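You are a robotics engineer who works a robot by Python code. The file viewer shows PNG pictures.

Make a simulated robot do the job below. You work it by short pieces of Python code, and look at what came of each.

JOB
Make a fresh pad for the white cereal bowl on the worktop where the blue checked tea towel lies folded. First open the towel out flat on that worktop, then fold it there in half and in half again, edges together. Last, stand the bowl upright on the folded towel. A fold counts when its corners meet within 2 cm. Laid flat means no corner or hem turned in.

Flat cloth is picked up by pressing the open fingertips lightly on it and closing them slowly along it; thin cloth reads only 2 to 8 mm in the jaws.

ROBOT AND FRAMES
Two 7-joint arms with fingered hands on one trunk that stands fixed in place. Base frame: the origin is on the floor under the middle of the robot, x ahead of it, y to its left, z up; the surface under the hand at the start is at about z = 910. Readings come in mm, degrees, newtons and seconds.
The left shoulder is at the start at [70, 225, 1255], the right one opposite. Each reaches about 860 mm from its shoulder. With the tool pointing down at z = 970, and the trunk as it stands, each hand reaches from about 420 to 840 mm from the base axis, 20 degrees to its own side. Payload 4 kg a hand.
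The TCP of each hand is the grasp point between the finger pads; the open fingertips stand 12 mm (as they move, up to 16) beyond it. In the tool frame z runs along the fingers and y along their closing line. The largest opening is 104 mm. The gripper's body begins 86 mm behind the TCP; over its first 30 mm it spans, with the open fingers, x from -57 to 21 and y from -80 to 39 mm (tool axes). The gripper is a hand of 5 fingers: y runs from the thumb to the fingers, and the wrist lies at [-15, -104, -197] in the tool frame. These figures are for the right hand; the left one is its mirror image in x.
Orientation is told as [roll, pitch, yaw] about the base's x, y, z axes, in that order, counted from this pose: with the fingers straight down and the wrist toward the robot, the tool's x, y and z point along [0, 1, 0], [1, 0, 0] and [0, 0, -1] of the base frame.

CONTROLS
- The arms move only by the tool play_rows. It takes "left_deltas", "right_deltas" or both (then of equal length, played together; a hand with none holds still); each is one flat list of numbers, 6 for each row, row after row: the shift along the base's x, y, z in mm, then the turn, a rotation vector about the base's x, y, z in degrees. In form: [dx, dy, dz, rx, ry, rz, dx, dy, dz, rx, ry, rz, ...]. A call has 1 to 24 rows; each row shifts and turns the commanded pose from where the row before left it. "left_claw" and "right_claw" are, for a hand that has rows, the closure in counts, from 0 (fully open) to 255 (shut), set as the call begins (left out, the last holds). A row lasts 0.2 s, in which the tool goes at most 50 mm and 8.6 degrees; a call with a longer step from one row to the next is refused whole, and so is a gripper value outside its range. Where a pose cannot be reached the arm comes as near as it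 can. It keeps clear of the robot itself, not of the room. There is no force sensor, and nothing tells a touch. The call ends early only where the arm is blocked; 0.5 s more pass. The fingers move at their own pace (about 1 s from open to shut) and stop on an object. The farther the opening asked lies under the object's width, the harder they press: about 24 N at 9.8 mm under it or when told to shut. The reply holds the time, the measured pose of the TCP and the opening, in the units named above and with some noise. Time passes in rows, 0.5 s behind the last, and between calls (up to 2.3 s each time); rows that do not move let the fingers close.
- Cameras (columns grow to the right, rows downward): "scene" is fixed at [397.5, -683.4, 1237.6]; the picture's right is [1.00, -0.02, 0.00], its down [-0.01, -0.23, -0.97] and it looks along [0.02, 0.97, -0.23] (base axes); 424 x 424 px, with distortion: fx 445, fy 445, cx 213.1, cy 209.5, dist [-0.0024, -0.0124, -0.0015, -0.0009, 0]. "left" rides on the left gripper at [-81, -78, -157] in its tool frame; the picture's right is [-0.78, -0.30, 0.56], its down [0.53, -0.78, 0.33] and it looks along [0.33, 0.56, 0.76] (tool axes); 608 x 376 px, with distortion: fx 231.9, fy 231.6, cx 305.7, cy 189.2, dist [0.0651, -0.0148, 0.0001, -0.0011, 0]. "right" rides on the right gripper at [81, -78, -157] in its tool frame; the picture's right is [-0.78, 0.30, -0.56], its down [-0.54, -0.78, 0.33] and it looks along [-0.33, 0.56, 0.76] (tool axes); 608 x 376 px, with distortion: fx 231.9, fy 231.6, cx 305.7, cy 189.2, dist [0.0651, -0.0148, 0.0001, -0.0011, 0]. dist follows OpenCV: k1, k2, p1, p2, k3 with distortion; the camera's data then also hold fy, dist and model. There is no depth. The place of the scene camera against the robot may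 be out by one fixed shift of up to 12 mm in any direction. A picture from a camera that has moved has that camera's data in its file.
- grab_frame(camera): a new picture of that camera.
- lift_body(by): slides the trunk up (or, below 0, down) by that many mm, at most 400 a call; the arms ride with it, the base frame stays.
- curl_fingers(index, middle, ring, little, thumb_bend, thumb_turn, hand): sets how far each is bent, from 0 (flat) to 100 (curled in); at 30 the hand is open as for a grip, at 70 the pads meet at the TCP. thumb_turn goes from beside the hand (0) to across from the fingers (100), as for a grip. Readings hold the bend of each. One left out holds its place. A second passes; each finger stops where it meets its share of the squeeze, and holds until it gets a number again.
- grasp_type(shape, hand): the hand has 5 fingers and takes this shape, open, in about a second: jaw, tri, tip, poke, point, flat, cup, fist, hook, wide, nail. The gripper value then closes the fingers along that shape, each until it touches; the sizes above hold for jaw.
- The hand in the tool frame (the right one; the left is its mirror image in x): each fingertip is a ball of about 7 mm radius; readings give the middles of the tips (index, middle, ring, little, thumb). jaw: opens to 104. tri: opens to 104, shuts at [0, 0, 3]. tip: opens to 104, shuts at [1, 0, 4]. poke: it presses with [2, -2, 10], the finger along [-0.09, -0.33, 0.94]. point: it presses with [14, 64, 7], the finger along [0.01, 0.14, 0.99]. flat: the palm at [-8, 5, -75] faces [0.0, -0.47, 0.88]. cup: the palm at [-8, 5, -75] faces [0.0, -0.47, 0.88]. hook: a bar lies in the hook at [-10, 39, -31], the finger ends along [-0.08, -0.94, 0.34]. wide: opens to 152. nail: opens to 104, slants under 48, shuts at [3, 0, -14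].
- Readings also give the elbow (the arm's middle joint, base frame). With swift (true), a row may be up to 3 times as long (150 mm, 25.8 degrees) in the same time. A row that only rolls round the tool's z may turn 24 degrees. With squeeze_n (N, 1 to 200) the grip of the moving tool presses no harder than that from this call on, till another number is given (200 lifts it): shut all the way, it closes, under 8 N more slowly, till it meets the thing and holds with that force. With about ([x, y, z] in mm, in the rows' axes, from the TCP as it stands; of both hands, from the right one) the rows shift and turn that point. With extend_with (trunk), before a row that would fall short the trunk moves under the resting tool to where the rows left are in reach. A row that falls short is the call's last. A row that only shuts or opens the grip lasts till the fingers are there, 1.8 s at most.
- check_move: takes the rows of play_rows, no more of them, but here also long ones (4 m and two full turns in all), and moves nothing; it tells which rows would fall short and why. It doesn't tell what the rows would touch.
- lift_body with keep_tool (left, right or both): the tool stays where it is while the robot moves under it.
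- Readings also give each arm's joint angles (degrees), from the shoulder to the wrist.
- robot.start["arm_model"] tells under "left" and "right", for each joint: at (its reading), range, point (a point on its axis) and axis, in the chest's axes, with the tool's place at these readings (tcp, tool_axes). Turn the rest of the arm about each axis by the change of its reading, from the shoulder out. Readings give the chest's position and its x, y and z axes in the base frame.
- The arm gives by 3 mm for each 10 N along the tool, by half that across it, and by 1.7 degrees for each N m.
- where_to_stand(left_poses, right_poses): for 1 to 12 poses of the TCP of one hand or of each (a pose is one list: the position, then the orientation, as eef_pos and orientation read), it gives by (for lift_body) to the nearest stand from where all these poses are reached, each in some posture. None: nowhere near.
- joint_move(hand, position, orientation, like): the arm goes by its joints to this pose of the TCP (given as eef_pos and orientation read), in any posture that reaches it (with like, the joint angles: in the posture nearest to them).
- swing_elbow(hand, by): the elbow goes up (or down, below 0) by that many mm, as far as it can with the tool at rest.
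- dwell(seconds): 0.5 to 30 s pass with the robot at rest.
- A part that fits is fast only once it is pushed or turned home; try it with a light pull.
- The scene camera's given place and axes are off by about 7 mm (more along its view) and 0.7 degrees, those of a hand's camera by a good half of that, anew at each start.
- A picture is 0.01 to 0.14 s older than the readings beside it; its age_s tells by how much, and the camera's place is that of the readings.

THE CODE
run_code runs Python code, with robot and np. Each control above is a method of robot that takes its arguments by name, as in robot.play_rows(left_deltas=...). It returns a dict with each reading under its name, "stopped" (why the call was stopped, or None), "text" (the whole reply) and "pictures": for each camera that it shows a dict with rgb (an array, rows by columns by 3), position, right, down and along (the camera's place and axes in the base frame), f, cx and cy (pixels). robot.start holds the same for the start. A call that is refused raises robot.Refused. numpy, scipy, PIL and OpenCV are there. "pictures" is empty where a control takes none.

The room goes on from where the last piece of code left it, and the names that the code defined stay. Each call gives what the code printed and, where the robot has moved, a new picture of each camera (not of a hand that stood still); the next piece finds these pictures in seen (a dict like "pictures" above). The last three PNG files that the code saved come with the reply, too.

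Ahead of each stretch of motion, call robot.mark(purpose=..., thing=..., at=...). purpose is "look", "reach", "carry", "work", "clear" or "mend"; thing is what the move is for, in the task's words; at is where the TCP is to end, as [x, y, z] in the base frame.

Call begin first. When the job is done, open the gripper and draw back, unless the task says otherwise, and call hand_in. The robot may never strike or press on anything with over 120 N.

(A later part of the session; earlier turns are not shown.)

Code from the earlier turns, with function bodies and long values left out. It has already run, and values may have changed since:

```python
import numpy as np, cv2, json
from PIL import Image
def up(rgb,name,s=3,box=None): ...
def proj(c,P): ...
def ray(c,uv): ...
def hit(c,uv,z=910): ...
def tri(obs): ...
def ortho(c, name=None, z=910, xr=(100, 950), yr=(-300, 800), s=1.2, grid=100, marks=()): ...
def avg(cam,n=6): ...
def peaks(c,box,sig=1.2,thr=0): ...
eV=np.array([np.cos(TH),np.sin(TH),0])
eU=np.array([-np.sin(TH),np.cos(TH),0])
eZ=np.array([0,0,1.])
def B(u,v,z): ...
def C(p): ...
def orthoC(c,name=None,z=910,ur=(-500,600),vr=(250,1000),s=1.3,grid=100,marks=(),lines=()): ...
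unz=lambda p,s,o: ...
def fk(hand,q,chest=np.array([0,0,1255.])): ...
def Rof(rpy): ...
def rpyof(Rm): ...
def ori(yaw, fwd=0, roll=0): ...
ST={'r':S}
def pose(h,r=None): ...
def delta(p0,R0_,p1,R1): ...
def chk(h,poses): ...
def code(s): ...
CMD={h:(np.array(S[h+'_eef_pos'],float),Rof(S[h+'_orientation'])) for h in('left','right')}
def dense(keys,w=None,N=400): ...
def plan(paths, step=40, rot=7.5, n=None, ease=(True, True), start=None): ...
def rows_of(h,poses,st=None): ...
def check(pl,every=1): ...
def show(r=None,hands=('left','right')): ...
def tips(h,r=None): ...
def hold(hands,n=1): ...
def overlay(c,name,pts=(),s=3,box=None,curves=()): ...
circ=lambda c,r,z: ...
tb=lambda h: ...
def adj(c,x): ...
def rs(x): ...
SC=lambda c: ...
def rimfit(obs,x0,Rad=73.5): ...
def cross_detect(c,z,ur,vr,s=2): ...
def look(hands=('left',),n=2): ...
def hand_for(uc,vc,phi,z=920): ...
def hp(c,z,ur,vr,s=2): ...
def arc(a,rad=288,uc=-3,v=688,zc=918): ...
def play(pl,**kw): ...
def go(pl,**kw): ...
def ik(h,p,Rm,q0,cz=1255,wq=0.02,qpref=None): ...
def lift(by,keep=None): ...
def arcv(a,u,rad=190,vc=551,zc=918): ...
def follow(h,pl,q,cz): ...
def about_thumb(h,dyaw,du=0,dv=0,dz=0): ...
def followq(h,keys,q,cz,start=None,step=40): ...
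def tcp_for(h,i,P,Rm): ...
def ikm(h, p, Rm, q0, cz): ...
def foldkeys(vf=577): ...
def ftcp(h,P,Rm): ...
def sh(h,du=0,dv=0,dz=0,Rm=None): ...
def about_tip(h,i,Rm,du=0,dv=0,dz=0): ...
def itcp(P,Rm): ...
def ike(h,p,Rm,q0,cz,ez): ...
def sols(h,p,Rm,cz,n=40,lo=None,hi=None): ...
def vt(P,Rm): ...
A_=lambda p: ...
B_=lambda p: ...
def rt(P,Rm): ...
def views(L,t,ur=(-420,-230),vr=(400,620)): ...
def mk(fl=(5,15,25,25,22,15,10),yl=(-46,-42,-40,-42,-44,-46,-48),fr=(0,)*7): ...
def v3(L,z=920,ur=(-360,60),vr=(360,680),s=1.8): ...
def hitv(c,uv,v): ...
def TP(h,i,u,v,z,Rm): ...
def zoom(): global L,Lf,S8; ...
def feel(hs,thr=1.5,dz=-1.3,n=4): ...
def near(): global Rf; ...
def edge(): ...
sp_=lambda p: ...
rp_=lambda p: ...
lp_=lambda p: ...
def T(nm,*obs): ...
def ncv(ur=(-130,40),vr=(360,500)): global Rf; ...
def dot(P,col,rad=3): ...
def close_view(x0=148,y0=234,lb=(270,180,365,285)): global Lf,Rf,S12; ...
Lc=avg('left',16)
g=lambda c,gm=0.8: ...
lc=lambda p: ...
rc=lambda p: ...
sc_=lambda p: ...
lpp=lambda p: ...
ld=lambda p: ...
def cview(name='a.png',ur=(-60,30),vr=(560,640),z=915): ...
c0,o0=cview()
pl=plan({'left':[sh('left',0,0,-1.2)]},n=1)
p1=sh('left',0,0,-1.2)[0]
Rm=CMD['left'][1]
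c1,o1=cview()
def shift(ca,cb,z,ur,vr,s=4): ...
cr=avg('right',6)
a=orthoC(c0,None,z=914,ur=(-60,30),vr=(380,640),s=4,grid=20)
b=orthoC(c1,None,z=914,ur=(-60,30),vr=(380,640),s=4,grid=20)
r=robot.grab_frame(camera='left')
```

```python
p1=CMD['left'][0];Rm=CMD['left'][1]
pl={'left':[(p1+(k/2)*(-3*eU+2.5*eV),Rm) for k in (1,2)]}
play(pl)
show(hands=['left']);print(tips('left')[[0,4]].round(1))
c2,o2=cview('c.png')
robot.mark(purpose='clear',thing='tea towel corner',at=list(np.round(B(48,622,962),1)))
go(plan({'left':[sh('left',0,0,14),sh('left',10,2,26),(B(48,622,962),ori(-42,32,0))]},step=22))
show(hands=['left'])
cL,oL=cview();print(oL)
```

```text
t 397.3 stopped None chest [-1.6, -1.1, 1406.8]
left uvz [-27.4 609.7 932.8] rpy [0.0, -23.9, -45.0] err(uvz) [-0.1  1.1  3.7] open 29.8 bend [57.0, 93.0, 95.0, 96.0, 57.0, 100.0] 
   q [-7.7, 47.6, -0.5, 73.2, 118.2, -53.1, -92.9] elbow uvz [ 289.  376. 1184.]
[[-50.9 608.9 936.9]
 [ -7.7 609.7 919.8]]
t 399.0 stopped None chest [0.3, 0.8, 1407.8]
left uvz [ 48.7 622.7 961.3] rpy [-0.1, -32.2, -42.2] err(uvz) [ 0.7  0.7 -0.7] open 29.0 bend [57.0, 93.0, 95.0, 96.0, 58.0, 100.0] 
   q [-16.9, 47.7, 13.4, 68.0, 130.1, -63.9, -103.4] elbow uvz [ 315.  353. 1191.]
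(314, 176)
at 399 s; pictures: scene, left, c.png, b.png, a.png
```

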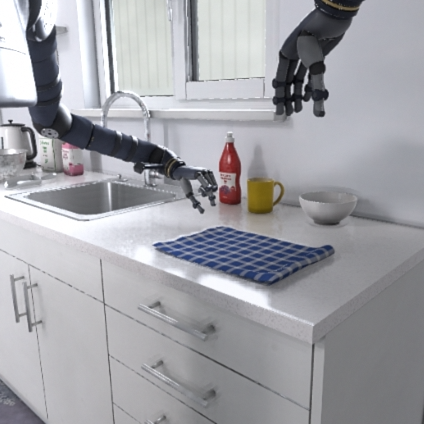

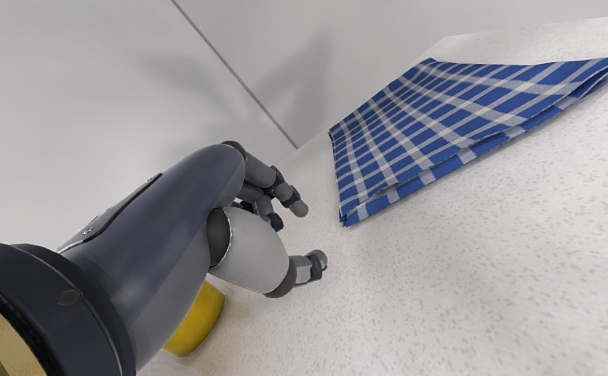

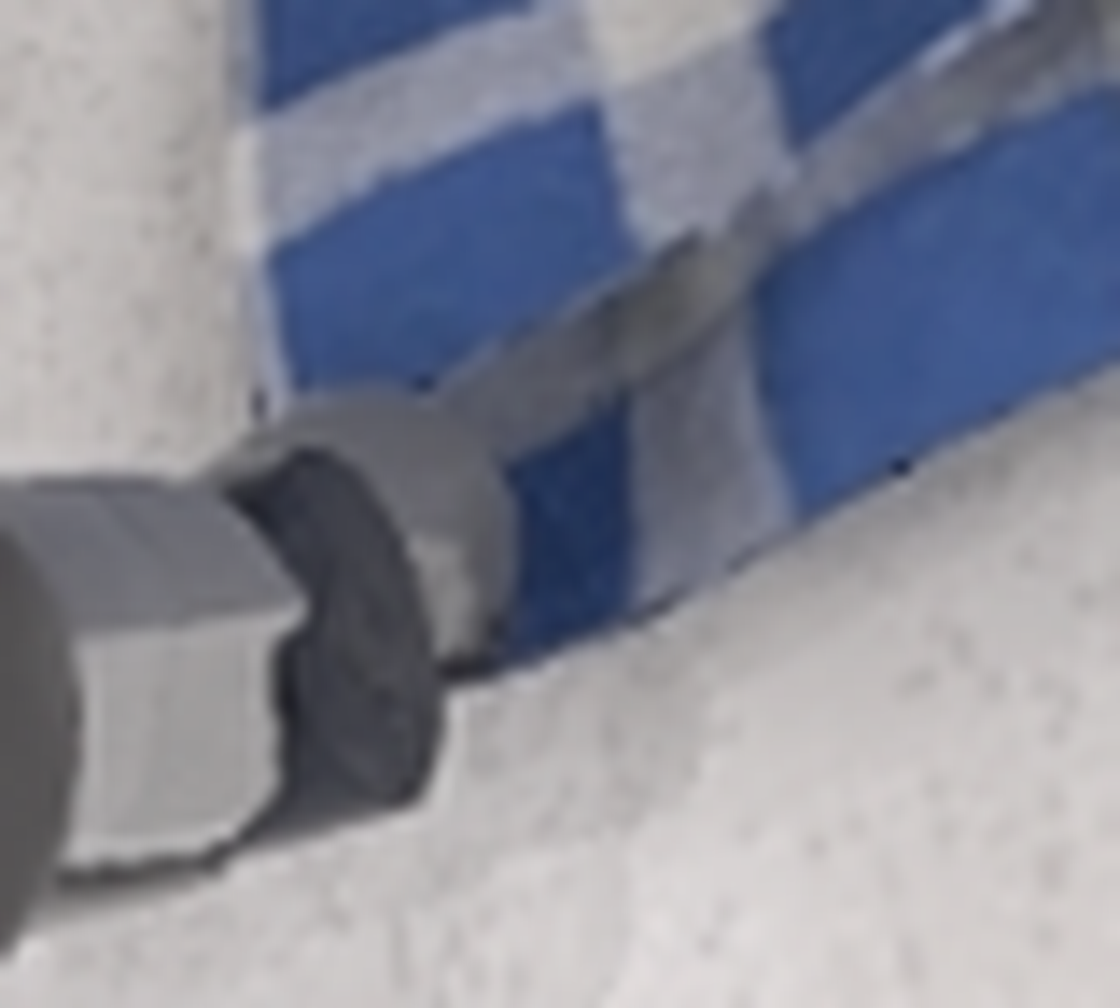

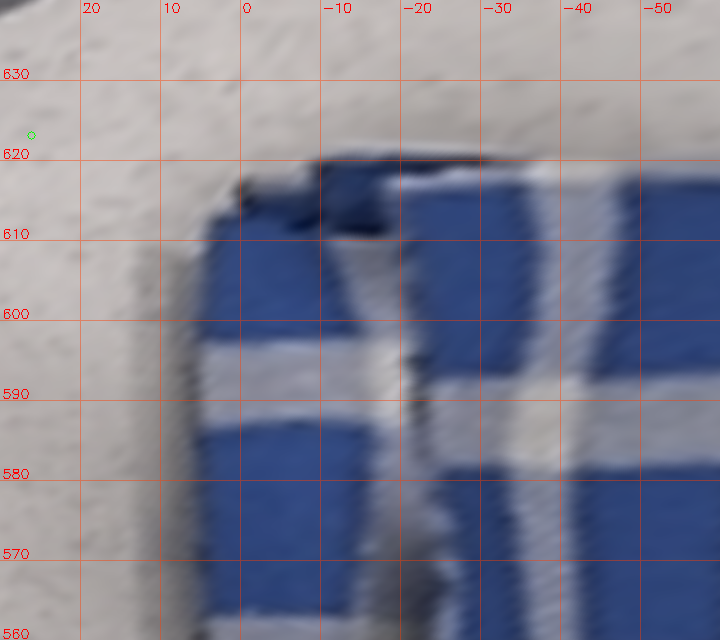

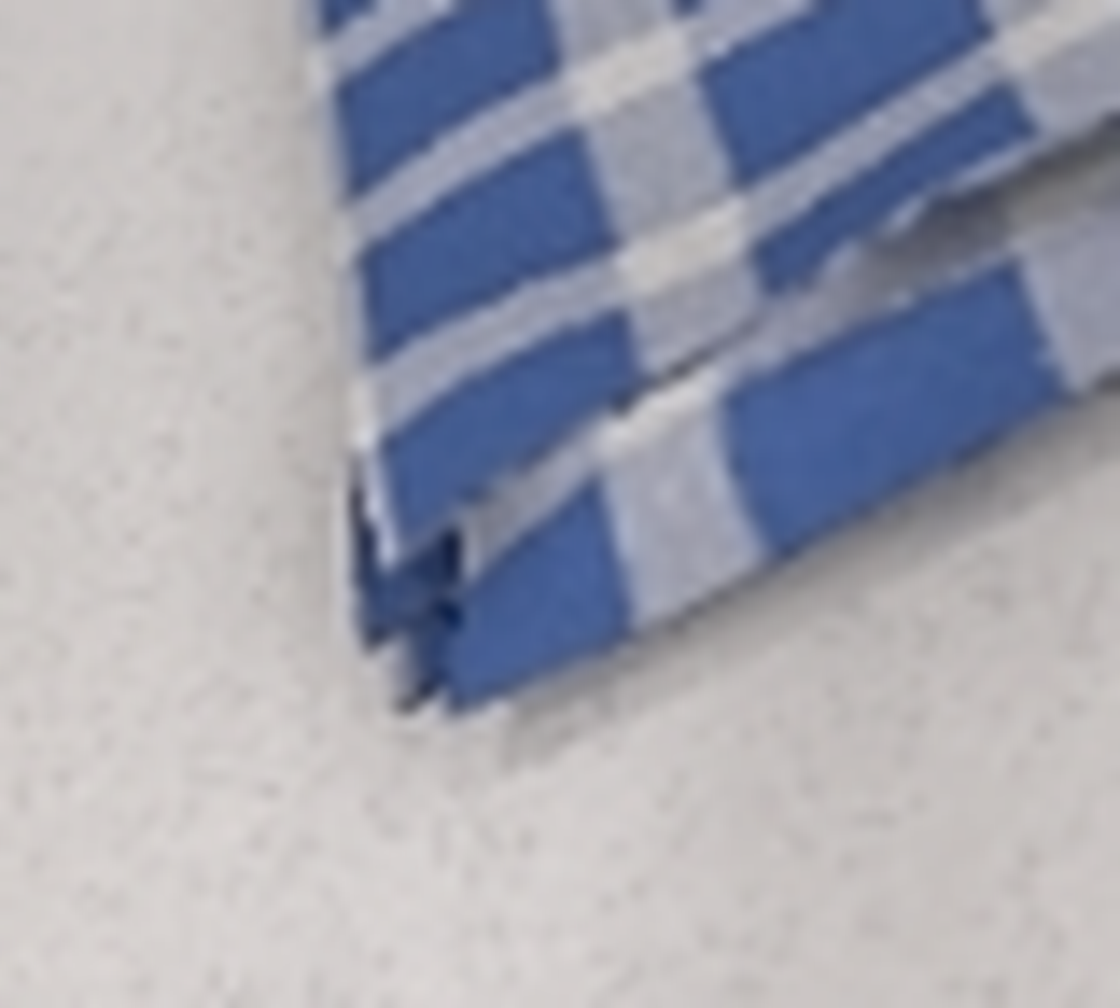

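```python
px=lambda o,x,y,s=14:(o[0]+x/s-.5,o[1]+y/s-.5)
PL={'A':px(oL,448,716),'B':px(oL,366,648),'C':px(oL,400,716),'D':px(oL,392,574)}
print('cam',C(np.array(cL['position'])).round(1))
for k,zs in dict(A=(912,915,918,921),B=(910,911.5,913),C=(910,912,914),D=(915,918,921)).items():
    print(k,[C(hit(cL,PL[k],z)).round(1).tolist() for z in zs])
cams=[(k,v) for k,v in list(globals().items()) if isinstance(v,dict) and 'rgb' in v and 'position' in v]
for k,v in cams:
    d=np.linalg.norm(np.array(v['position'])-np.array(cL['position']))
    if d<200: print(k,C(np.array(v['position'])).round(),round(d))
```

```text
cam [ 194.4  533.9 1052.5]
A [[-1.0, 614.8, 912.0], [3.2, 613.1, 915.0], [7.4, 611.4, 918.0], [11.5, 609.6, 921.0]]
B [[-17.1, 622.9, 910.0], [-14.9, 622.0, 911.5], [-12.7, 621.0, 913.0]]
C [[-6.7, 620.2, 910.0], [-3.9, 619.0, 912.0], [-1.1, 617.8, 914.0]]
D [[-17.0, 616.9, 915.0], [-12.4, 615.1, 918.0], [-7.8, 613.3, 921.0]]
Lp [  72.  521. 1090.] 128
c0 [ 118.  521. 1042.] 78
La [  70.  473. 1091.] 143
c1 [ 109.  526. 1044.] 86
Lf [ 108.  509. 1115.] 110
Lc [ 194.  533. 1052.] 1
Ld [  66.  543. 1130.] 150
c_ [ 118.  521. 1042.] 78
c2 [ 108.  528. 1046.] 87
cL [ 194.  534. 1052.] 0
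at 399 s; pictures: none, as the robot has not moved
```

```python
bx=(318,190,378,240)
a=Image.fromarray(g(Lc)).crop(bx).resize((720,600),Image.LANCZOS);b=Image.fromarray(g(cL)).crop(bx).resize((720,600),Image.LANCZOS)
Image.fromarray(np.hstack([np.array(a),np.array(b)])).save('a.png')
a=orthoC(Lc,None,z=912,ur=(-80,30),vr=(540,640),s=6,grid=10);b=orthoC(cL,None,z=912,ur=(-80,30),vr=(540,640),s=6,grid=10)
Image.fromarray(np.hstack([a,b])).save('b.png')
up(g(cL),'c.png',4,(310,30,608,240))
```

```text
Traceback (most recent call last):
  File "code201", line 2, in <module>
    a=Image.fromarray(g(Lc)).crop(bx).resize((720,600),Image.LANCZOS);b=Image.fromarray(g(cL)).crop(bx).resize((720,600),Image.LANCZOS)
      ~~~~~~~~~~~~~~~^^^^^^^
TypeError: Cannot handle this data type: (1, 1, 3), <f8
at 399 s; pictures: none, as the robot has not moved
```

```python
G8=lambda c:np.clip(g(c),0,255).astype(np.uint8)
a=Image.fromarray(G8(Lc)).crop(bx).resize((720,600),Image.LANCZOS);b=Image.fromarray(G8(cL)).crop(bx).resize((720,600),Image.LANCZOS)
Image.fromarray(np.hstack([np.array(a),np.array(b)])).save('a.png')
a=orthoC(Lc,None,z=912,ur=(-80,30),vr=(540,640),s=6,grid=10);b=orthoC(cL,None,z=912,ur=(-80,30),vr=(540,640),s=6,grid=10)
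Image.fromarray(np.hstack([a,b])).save('b.png')
up(g(cL),'c.png',4,(310,30,608,240))
```

```text
at 399 s; pictures: a.png, b.png, c.png
```

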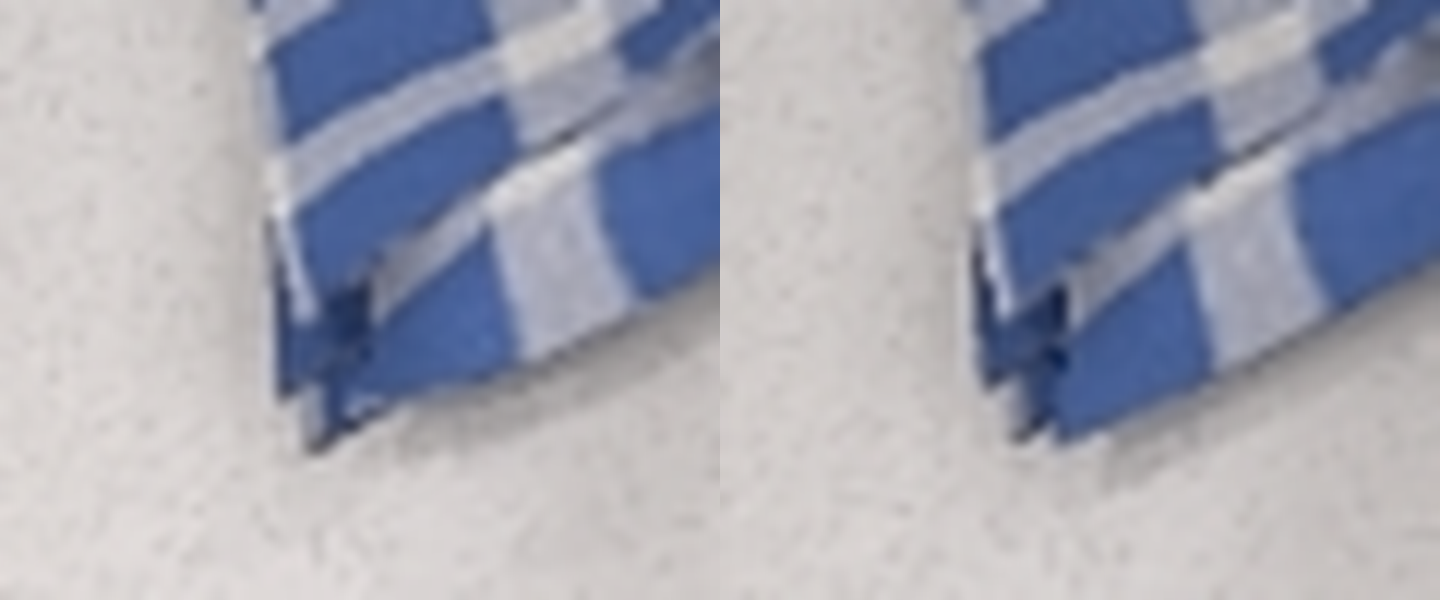

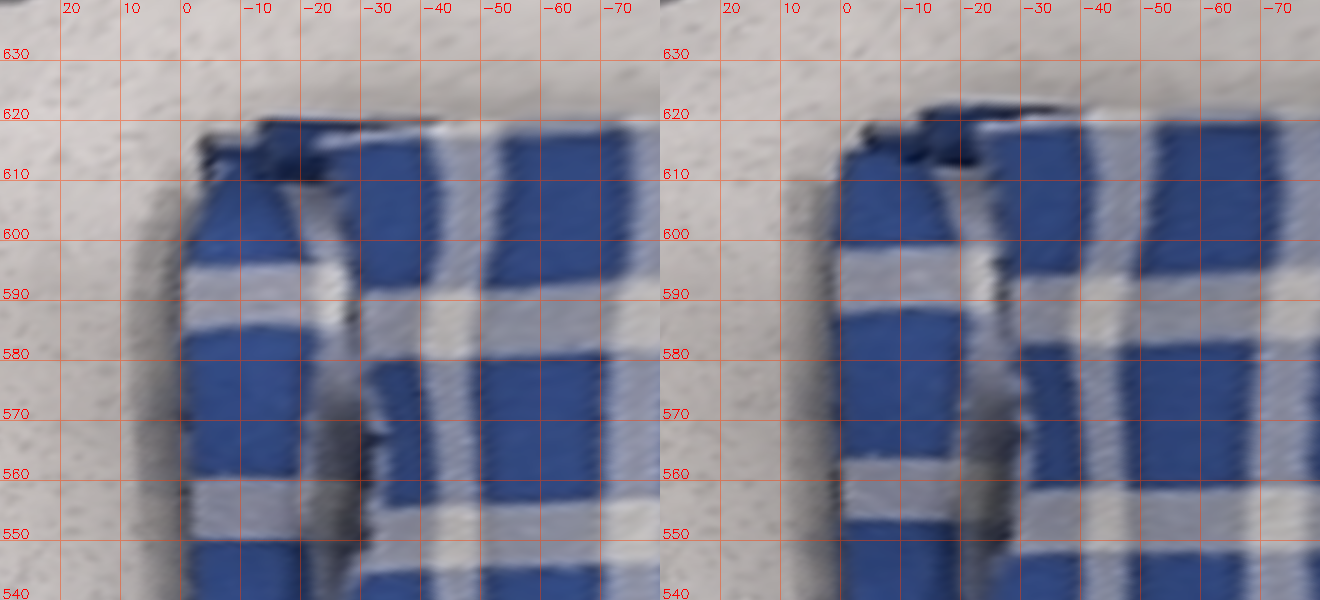

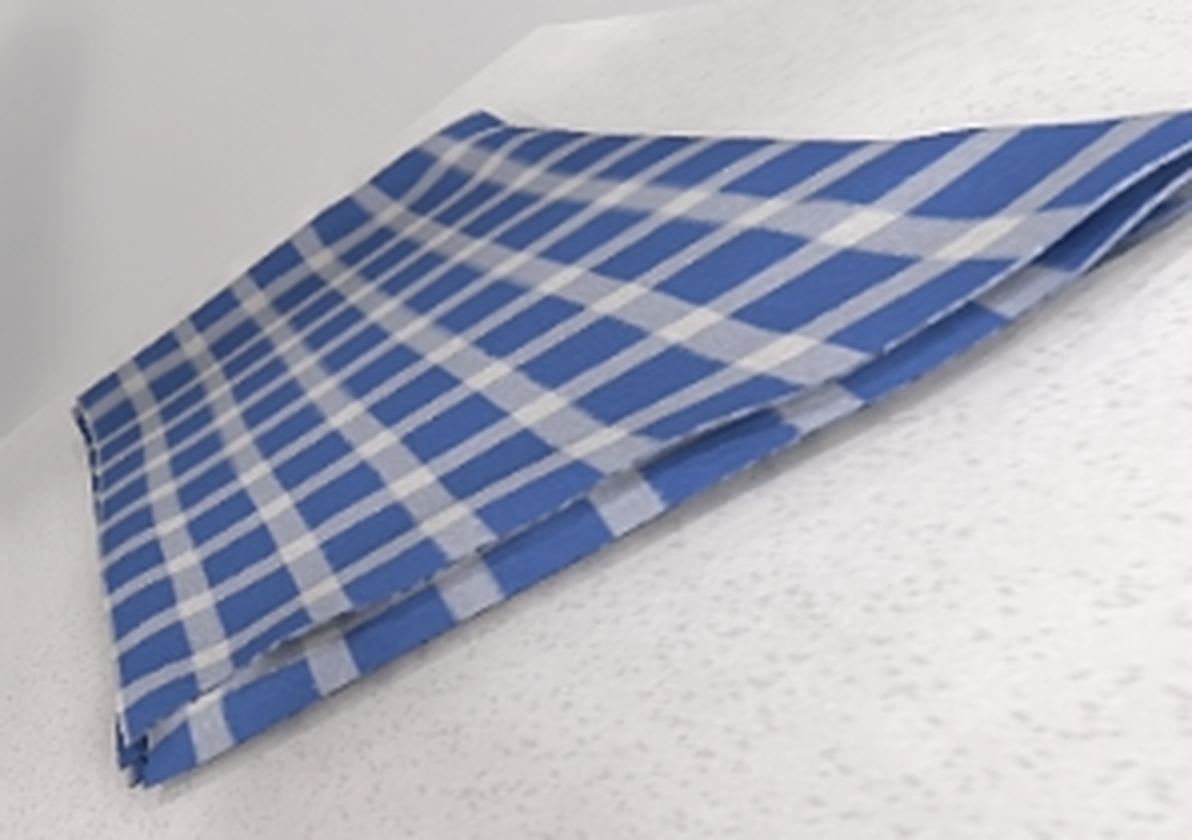

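```python
cr2=avg('right',8)
def shift2(ca,cb,z,ur,vr,s=4,m=10):
    f=lambda c:orthoC(c,None,z=z,ur=(ur[0]-m,ur[1]+m),vr=(vr[0]-m,vr[1]+m),s=s,grid=0).astype(np.float32)[...,0]
    a,b=f(ca),f(cb);M=int(m*s)
    res=cv2.matchTemplate(b,a[M:-M,M:-M],cv2.TM_CCOEFF_NORMED);_,mx,_,l=cv2.minMaxLoc(res)
    sub=lambda a,b,c:0.5*(a-c)/(a-2*b+c)
    try: x=l[0]+sub(*res[l[1],l[0]-1:l[0]+2]);y=l[1]+sub(*res[l[1]-1:l[1]+2,l[0]])
    except: x,y=l
    return np.round([-(x-M)/s,-(y-M)/s],1)
print('right cam: released -> pushed 4.5')
for v in (588,554,520,486,452,418):
    print(v,[shift2(cr2,cr,918,(u-15,u+15),(v-15,v+15)).tolist() for u in (-25,-58,-92,-126,-160,-228,-262,-294)])
print('left cam c0->c2')
for v in (588,554,520,486,452):
    print(v,[shift2(c0,c2,918,(u-15,u+15),(v-15,v+15),m=14).tolist() for u in (-38,-62,-92,-126,-160,-194,-228,-262)])
print(C(np.array(cr['position'])),C(np.array(cr2['position'])))
Image.fromarray(np.hstack([np.array(Image.fromarray(G8(c)).crop((280,30,480,280)).resize((700,875),Image.LANCZOS)) for c in (c0,c2)])).save('a.png')
orthoC(cr2,'c.png',z=917,ur=(-360,50),vr=(360,660),s=3,grid=50)
```

```text
right cam: released -> pushed 4.5
588 [[0.699999988079071, -1.5], [1.600000023841858, -0.800000011920929], [1.7000000476837158, -0.8999999761581421], [1.899999976158142, -0.699999988079071], [1.7999999523162842, -0.5], [1.399999976158142, -0.20000000298023224], [1.399999976158142, -0.20000000298023224], [1.5, 0.10000000149011612]]
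554 [[1.5, -0.8999999761581421], [1.899999976158142, -0.8999999761581421], [1.5, -1.0], [1.600000023841858, -0.800000011920929], [1.600000023841858, -0.6000000238418579], [1.2999999523162842, -0.30000001192092896], [1.2999999523162842, 0.0], [1.5, 0.0]]
520 [[1.5, -1.0], [1.5, -1.100000023841858], [1.2999999523162842, -1.0], [1.5, -0.800000011920929], [1.399999976158142, -0.6000000238418579], [1.2000000476837158, -0.20000000298023224], [1.2000000476837158, -0.10000000149011612], [1.2000000476837158, 0.0]]
486 [[1.2999999523162842, -1.100000023841858], [1.2999999523162842, -1.100000023841858], [1.2999999523162842, -1.0], [1.2999999523162842, -0.699999988079071], [1.2000000476837158, -0.5], [1.100000023841858, -0.20000000298023224], [1.2000000476837158, -0.30000001192092896], [1.100000023841858, 0.10000000149011612]]
452 [[1.2000000476837158, -1.100000023841858], [1.2000000476837158, -1.0], [1.2000000476837158, -0.8999999761581421], [1.100000023841858, -0.699999988079071], [1.0, -0.4000000059604645], [1.100000023841858, 0.10000000149011612], [1.100000023841858, 0.10000000149011612], [0.8999999761581421, 0.20000000298023224]]
418 [[1.2000000476837158, -1.100000023841858], [1.0, -1.0], [1.0, -0.699999988079071], [0.8999999761581421, -0.5], [0.800000011920929, -0.4000000059604645], [1.0, -0.20000000298023224], [1.0, -0.10000000149011612], [0.8999999761581421, -0.0]]
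left cam c0->c2
588 [[-4.699999809265137, 3.9000000953674316], [-5.099999904632568, 3.5999999046325684], [-3.0999999046325684, 2.5], [-2.4000000953674316, 2.0], [-1.7000000476837158, 1.7999999523162842], [-1.2999999523162842, 1.5], [-1.2999999523162842, 1.5], [-1.5, 1.399999976158142]]
554 [[-4.0, 3.5], [-4.400000095367432, 2.799999952316284], [-2.5, 2.200000047683716], [-2.0999999046325684, 1.7999999523162842], [-1.5, 1.399999976158142], [-1.2999999523162842, 1.399999976158142], [-1.2999999523162842, 1.2000000476837158], [-1.399999976158142, 1.100000023841858]]
520 [[-2.5999999046325684, 3.0], [-2.700000047683716, 2.4000000953674316], [-2.0999999046325684, 1.899999976158142], [-1.7000000476837158, 1.5], [-1.2999999523162842, 1.2000000476837158], [-1.2000000476837158, 1.0], [-1.2000000476837158, 1.0], [-1.2999999523162842, 1.0]]
486 [[-1.0, 2.700000047683716], [-1.2000000476837158, 2.299999952316284], [-1.2999999523162842, 1.7000000476837158], [-1.2000000476837158, 1.2999999523162842], [-1.100000023841858, 0.8999999761581421], [-0.8999999761581421, 0.800000011920929], [-1.0, 0.800000011920929], [-1.2000000476837158, 0.699999988079071]]
452 [[-0.30000001192092896, 2.5999999046325684], [-0.5, 2.0999999046325684], [-0.6000000238418579, 1.5], [-0.699999988079071, 1.0], [-0.800000011920929, 0.699999988079071], [-1.0, 0.5], [-0.8999999761581421, 0.6000000238418579], [-1.2000000476837158, 0.6000000238418579]]
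[-421.65  266.79 1375.5 ] [-422.71  268.28 1375.3 ]
at 399 s; pictures: a.png, c.png
```

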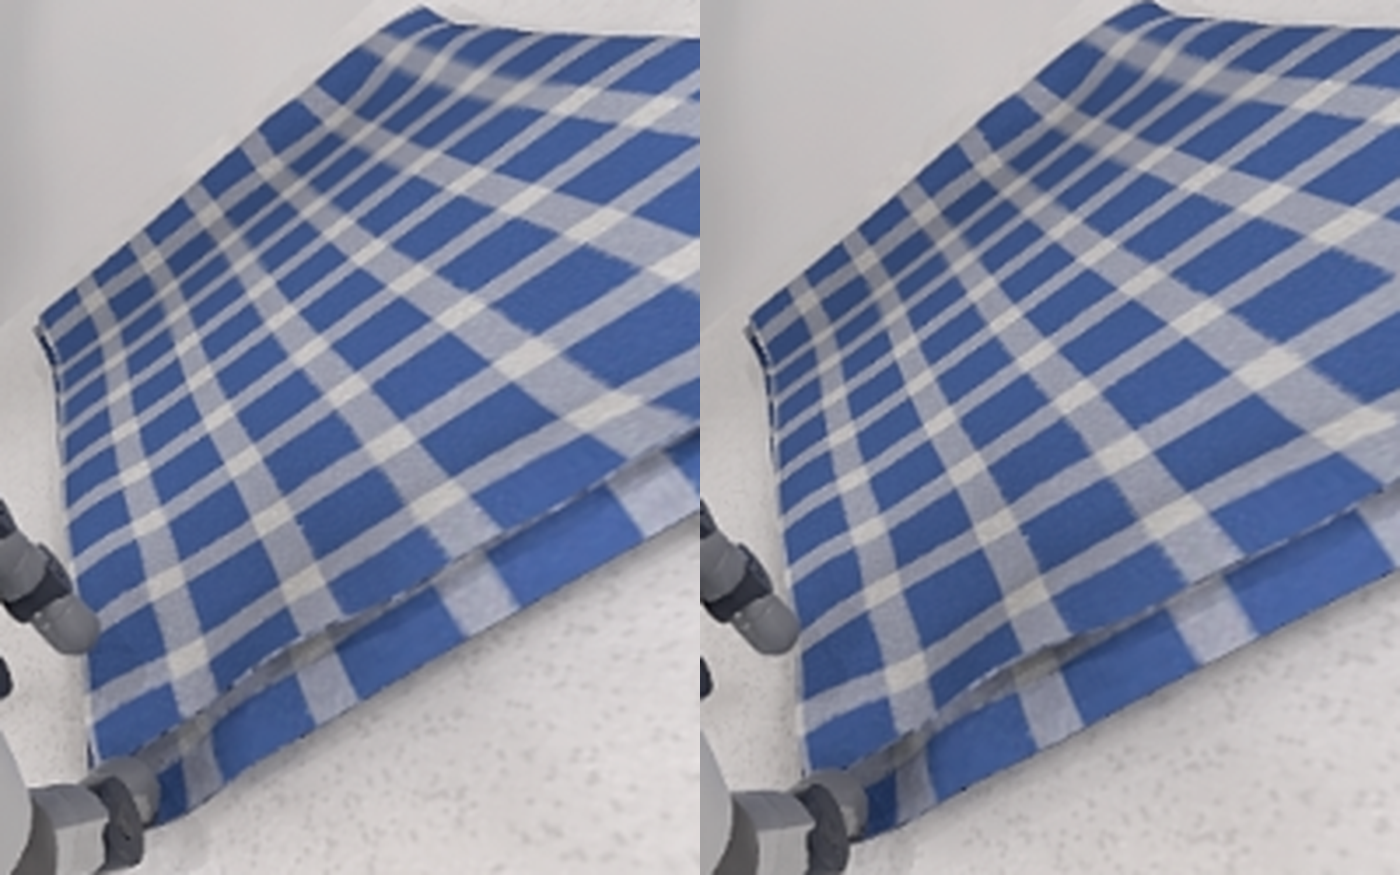

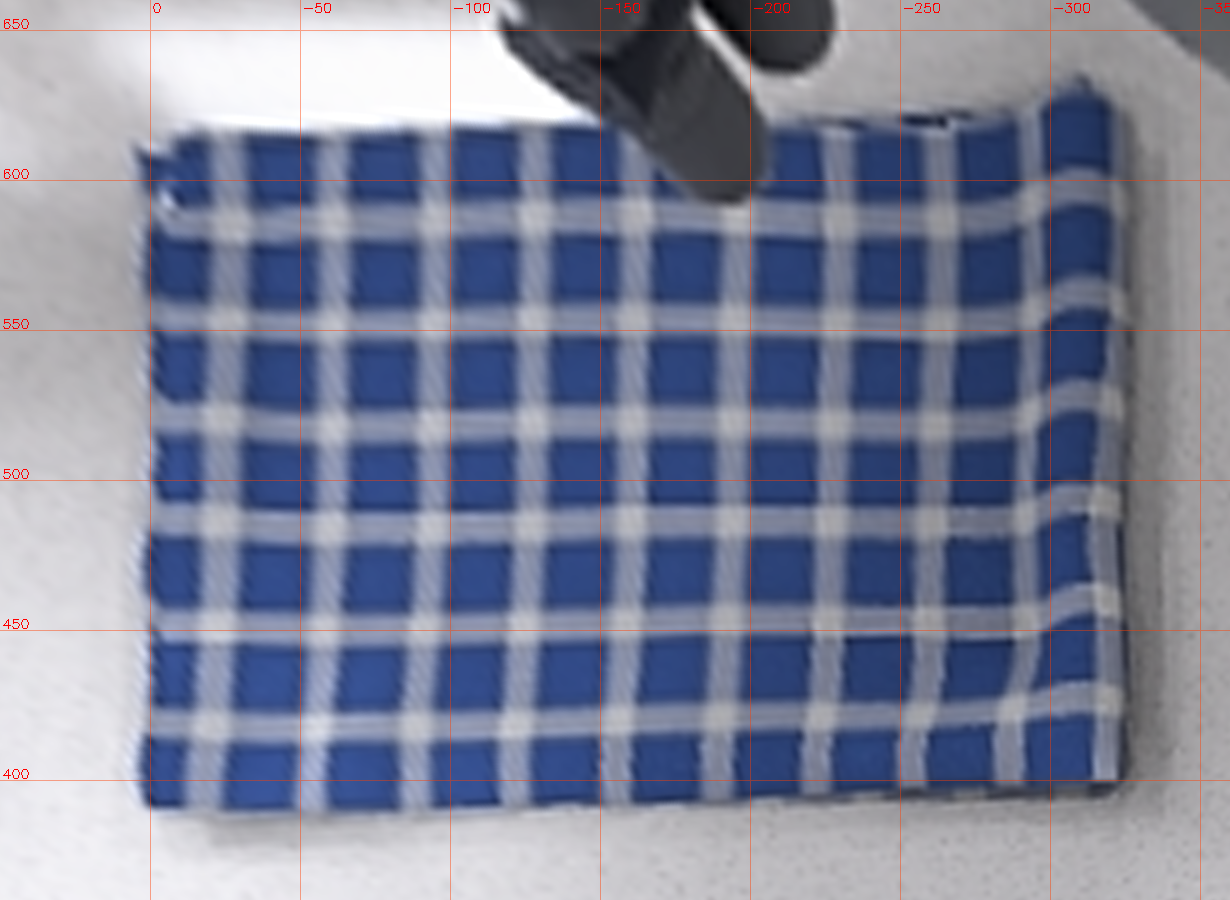

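```python
r=ST['r'];qL=np.array(r['left_joint angles']);qR=np.array(r['right_joint angles']);print(qL,qR,r['right_fingertips'],r['left_fingertips'])
print([j['range'] for j in robot.start['arm_model']['left']['joints']] if 'joints' in robot.start['arm_model']['left'] else robot.start['arm_model']['left'])
```

```text
[ -16.9   47.7   13.4   68.   130.1  -63.9 -103.4] [ 81.7  21.5 -74.5  75.  110.6 -79.8 -58.7] [[6.2, 47.5, 3.6], [-11.0, 45.8, 3.5], [-28.3, 47.7, -0.5], [-42.7, 47.3, -13.8], [0.3, -48.8, 2.7]] [[-0.8, 23.1, 5.7], [9.5, -2.9, -47.5], [24.9, -6.9, -54.4], [36.7, -7.6, -61.4], [0.0, -23.3, 3.9]]
{'at': [74.25, 114.87, -47.12, 114.0, 105.42, -75.92, 5.18], 'range': [[-66.0, 170.0], [-23.0, 147.0], [-147.0, 147.0], [2.0, 144.0], [-164.0, 164.0], [-115.0, 115.0], [-172.0, 172.0]], 'point': [[69.8, 154.7, 0.1], [69.8, 224.7, 0.1], [29.8, 314.5, 11.4], [-47.2, 530.3, 47.3], [43.1, 540.7, 91.7], [236.6, 522.2, 173.3], [269.7, 522.2, 129.4]], 'axis': [[0.0, -1.0, -0.0002], [0.2713, -0.0002, 0.9625], [0.4047, -0.9073, -0.1143], [0.3955, 0.2864, -0.8727], [-0.9178, 0.0877, -0.3872], [-0.0721, -0.9959, -0.0547], [-0.6019, -0.0003, 0.7985]], 'slides': [False, False, False, False, False, False, False], 'tcp': [341.1, 507.2, -23.9], 'tool_axes': [[0.0, 1.0, 0.0004], [1.0, 0.0, 0.0002], [0.0002, 0.0004, -1.0]]}
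at 399 s; pictures: none, as the robot has not moved
```

```python
for cz in (1407,1370,1330,1290):
    dzc=cz-1407
    out=[]
    for yaw in (45,60,30):
        st={'right':(CMD['right'][0]+eZ*dzc,CMD['right'][1])}
        Q,e,m=followq('right',[(B(-290,455,1000),ori(yaw,0,0)),(B(-275,468,924),ori(yaw,0,0))],qR,cz,start=st)
        out.append((yaw,round(e,1),round(m)))
    Ql,el,ml=followq('left',[TP('left',4,7,598,935,ori(-45,24,0)),TP('left',4,7,598,919,ori(-45,24,0))],qL,cz)
    print(cz,out,'left',round(el,1),round(ml),Ql[-1].round())
```

```text
1407 [(45, np.float64(0.0), 25), (60, np.float64(0.0), 25), (30, np.float64(0.0), 23)] left 0.0 37 [-12.  48.   2.  76. 120. -53. -94.]
1370 [(45, np.float64(0.0), 27), (60, np.float64(0.0), 27), (30, np.float64(0.0), 25)] left 0.0 36 [-17.  52.   5.  83. 121. -51. -89.]
1330 [(45, np.float64(0.0), 28), (60, np.float64(0.0), 29), (30, np.float64(0.0), 26)] left 0.0 36 [-21.  56.   9.  89. 122. -49. -84.]
1290 [(45, np.float64(0.0), 30), (60, np.float64(0.0), 30), (30, np.float64(0.0), 27)] left 0.0 35 [-26.  59.  15.  95. 121. -49. -78.]
at 399 s; pictures: none, as the robot has not moved
```

```python
robot.mark(purpose='reach',thing='tea towel',at=list(np.round(B(-272,471,934),1)))
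Rl=ori(-45,24,0);Rr=ori(45,0,0)
lt=TP('left',4,8,598,930,Rl)
pr=plan({'right':[(B(-300,450,1030),ori(55,0,0)),(B(-274,470,965),Rr),(B(-272,471,936),Rr)]},step=38)
n=len(pr['right'])
pl_=plan({'left':[(lt[0]+eZ*12+eU*8,Rl),lt]},n=n)
print(n,len(pl_['left']))
go({**pr,**pl_},right_claw=0)
show();print(tips('left')[[0,4]].round(1),tips('right').round(1))
c3,o3=cview()
cr3=avg('right',5);up(g(cr3),'c.png',2)
```

```text
13 13
t 402.1 stopped None chest [-0.1, 0.6, 1407.9]
left uvz [-10.3 599.  942. ] rpy [0.0, -24.0, -45.1] err(uvz) [ 1.4  1.  -1. ] open 29.0 bend [57.0, 93.0, 95.0, 96.0, 58.0, 100.0] 
   q [-13.5, 48.9, 3.2, 77.3, 119.5, -52.9, -92.8] elbow uvz [ 306.  364. 1193.]
right uvz [-269.6  468.6  934.6] rpy [-0.2, -0.1, 45.0] err(uvz) [ 2.4 -2.4 -1.4] open 98.1 bend [31.0, 30.0, 30.0, 32.0, 33.0, 98.0] 
   q [57.8, 2.1, -94.8, 67.7, 37.8, -42.0, 39.5] elbow uvz [-399.   91. 1230.]
[[-33.7 598.1 946.2]
 [  9.4 599.  929. ]] [[-263.8  525.4  931.8]
 [-280.9  527.4  930.2]
 [-297.9  528.4  935.1]
 [-312.1  525.5  953.6]
 [-269.5  408.7  932.3]]
at 402 s; pictures: scene, right, left, b.png, a.png, c.png
```

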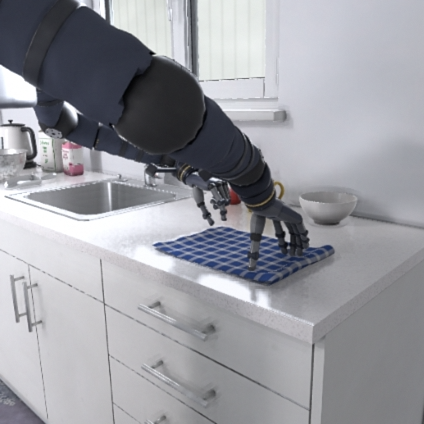

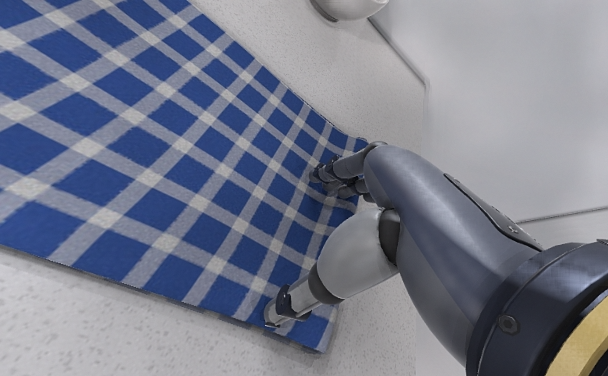

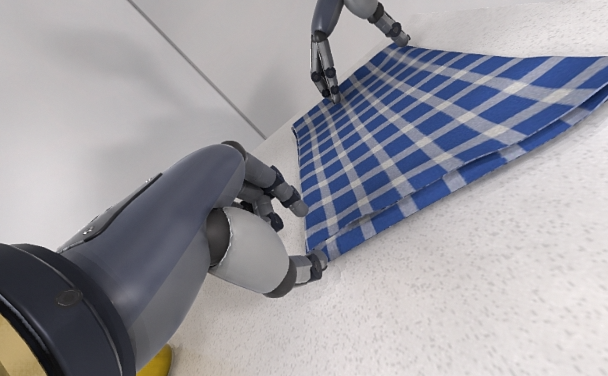

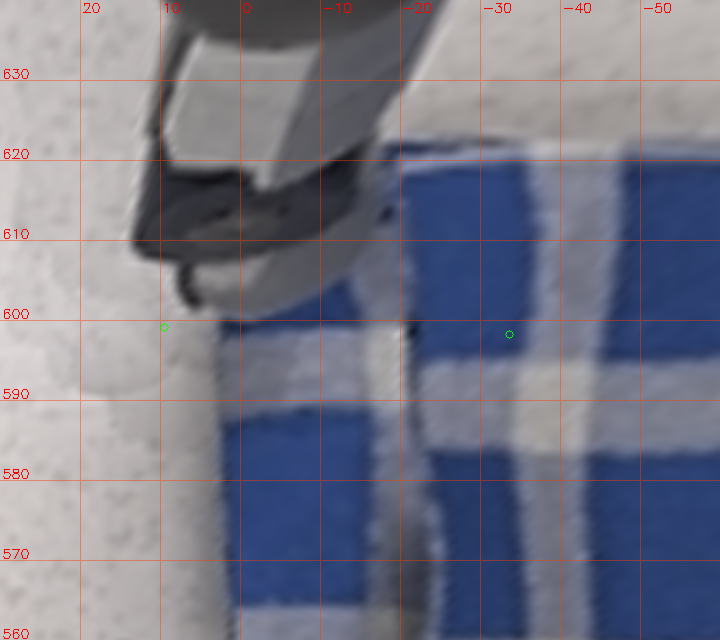

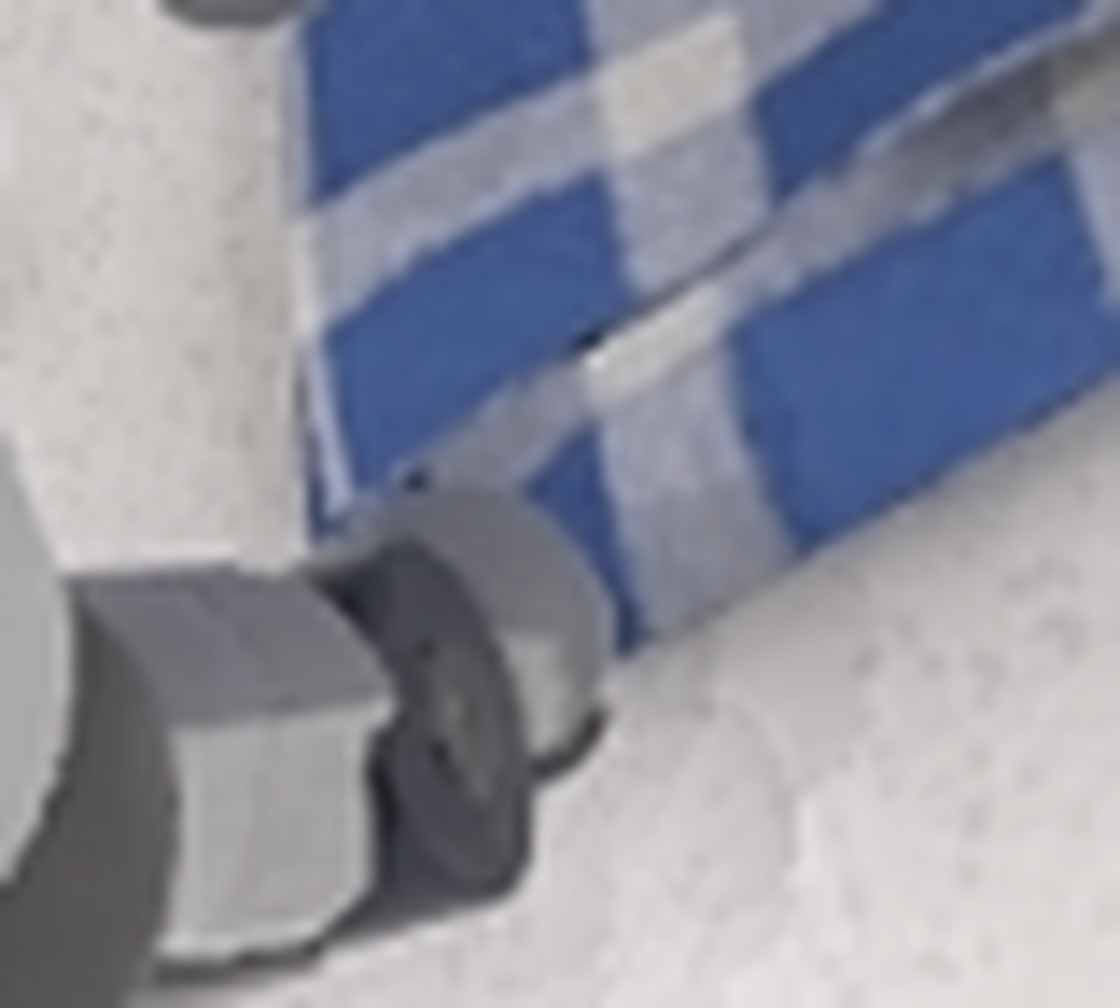

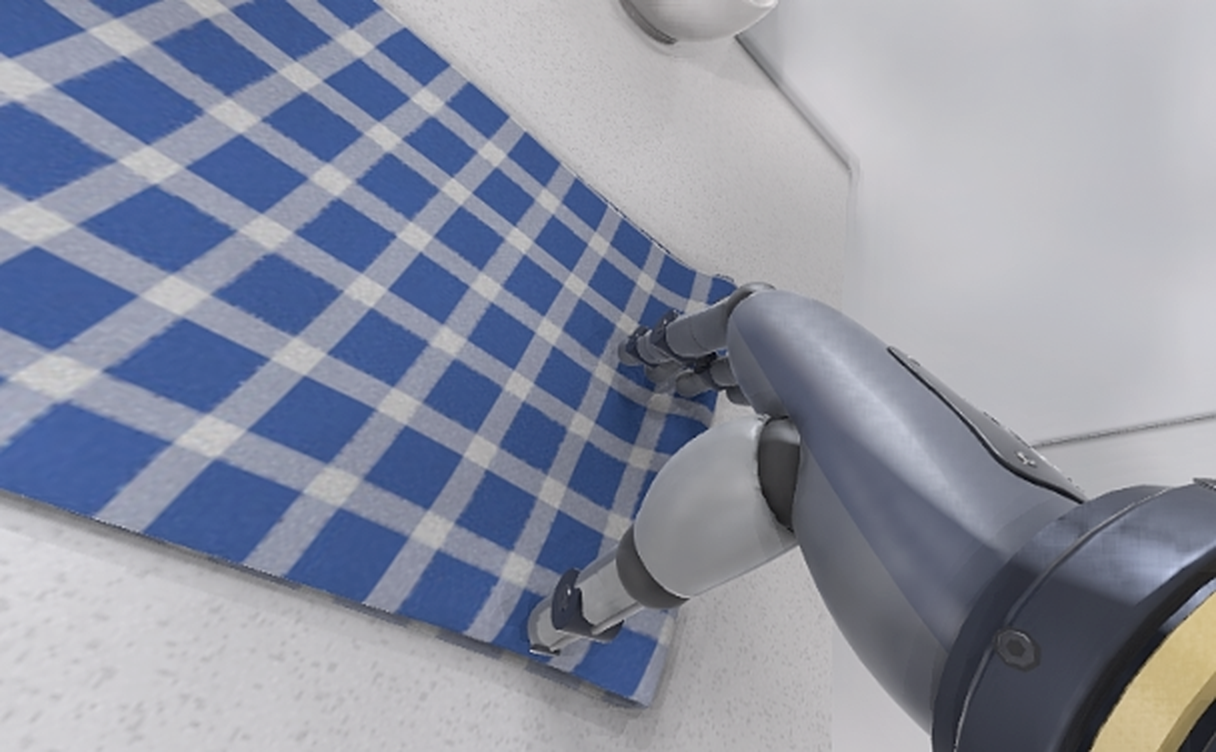

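```python
robot.mark(purpose='work',thing='tea towel',at=list(np.round(sh('left',-2.2,0,-11)[0],1)))
play(plan({'right':[sh('right',0,2,-11.5)],'left':[sh('left',-2.2,0,-11)]},n=3))
show();print(tips('left')[[0,4]].round(1),tips('right').round(1))
c4,o4=cview()
cr4=avg('right',5);up(g(cr4),'c.png',2)
```

```text
t 403.2 stopped None chest [0.2, -1.1, 1406.0]
left uvz [-13.7 599.6 931.4] rpy [0.1, -24.0, -45.1] err(uvz) [ 0.2  1.6 -0.6] open 29.3 bend [57.0, 93.0, 95.0, 96.0, 58.0, 100.0] 
   q [-11.9, 47.7, 2.3, 75.5, 118.9, -53.2, -93.9] elbow uvz [ 300.  367. 1184.]
right uvz [-272.3  472.1  924.9] rpy [-0.2, -0.1, 45.0] err(uvz) [-0.3 -0.9  0.4] open 98.1 bend [31.0, 30.0, 30.0, 32.0, 33.0, 98.0] 
   q [57.0, 1.1, -94.9, 64.9, 38.1, -40.3, 38.4] elbow uvz [-396.   92. 1224.]
[[-37.1 598.8 935.6]
 [  6.1 599.7 920.1]] [[-266.5  528.9  922.1]
 [-283.6  530.9  920.5]
 [-300.6  531.9  925.4]
 [-314.7  529.   943.9]
 [-272.2  412.2  922.6]]
at 403 s; pictures: scene, right, left, b.png, a.png, c.png
```

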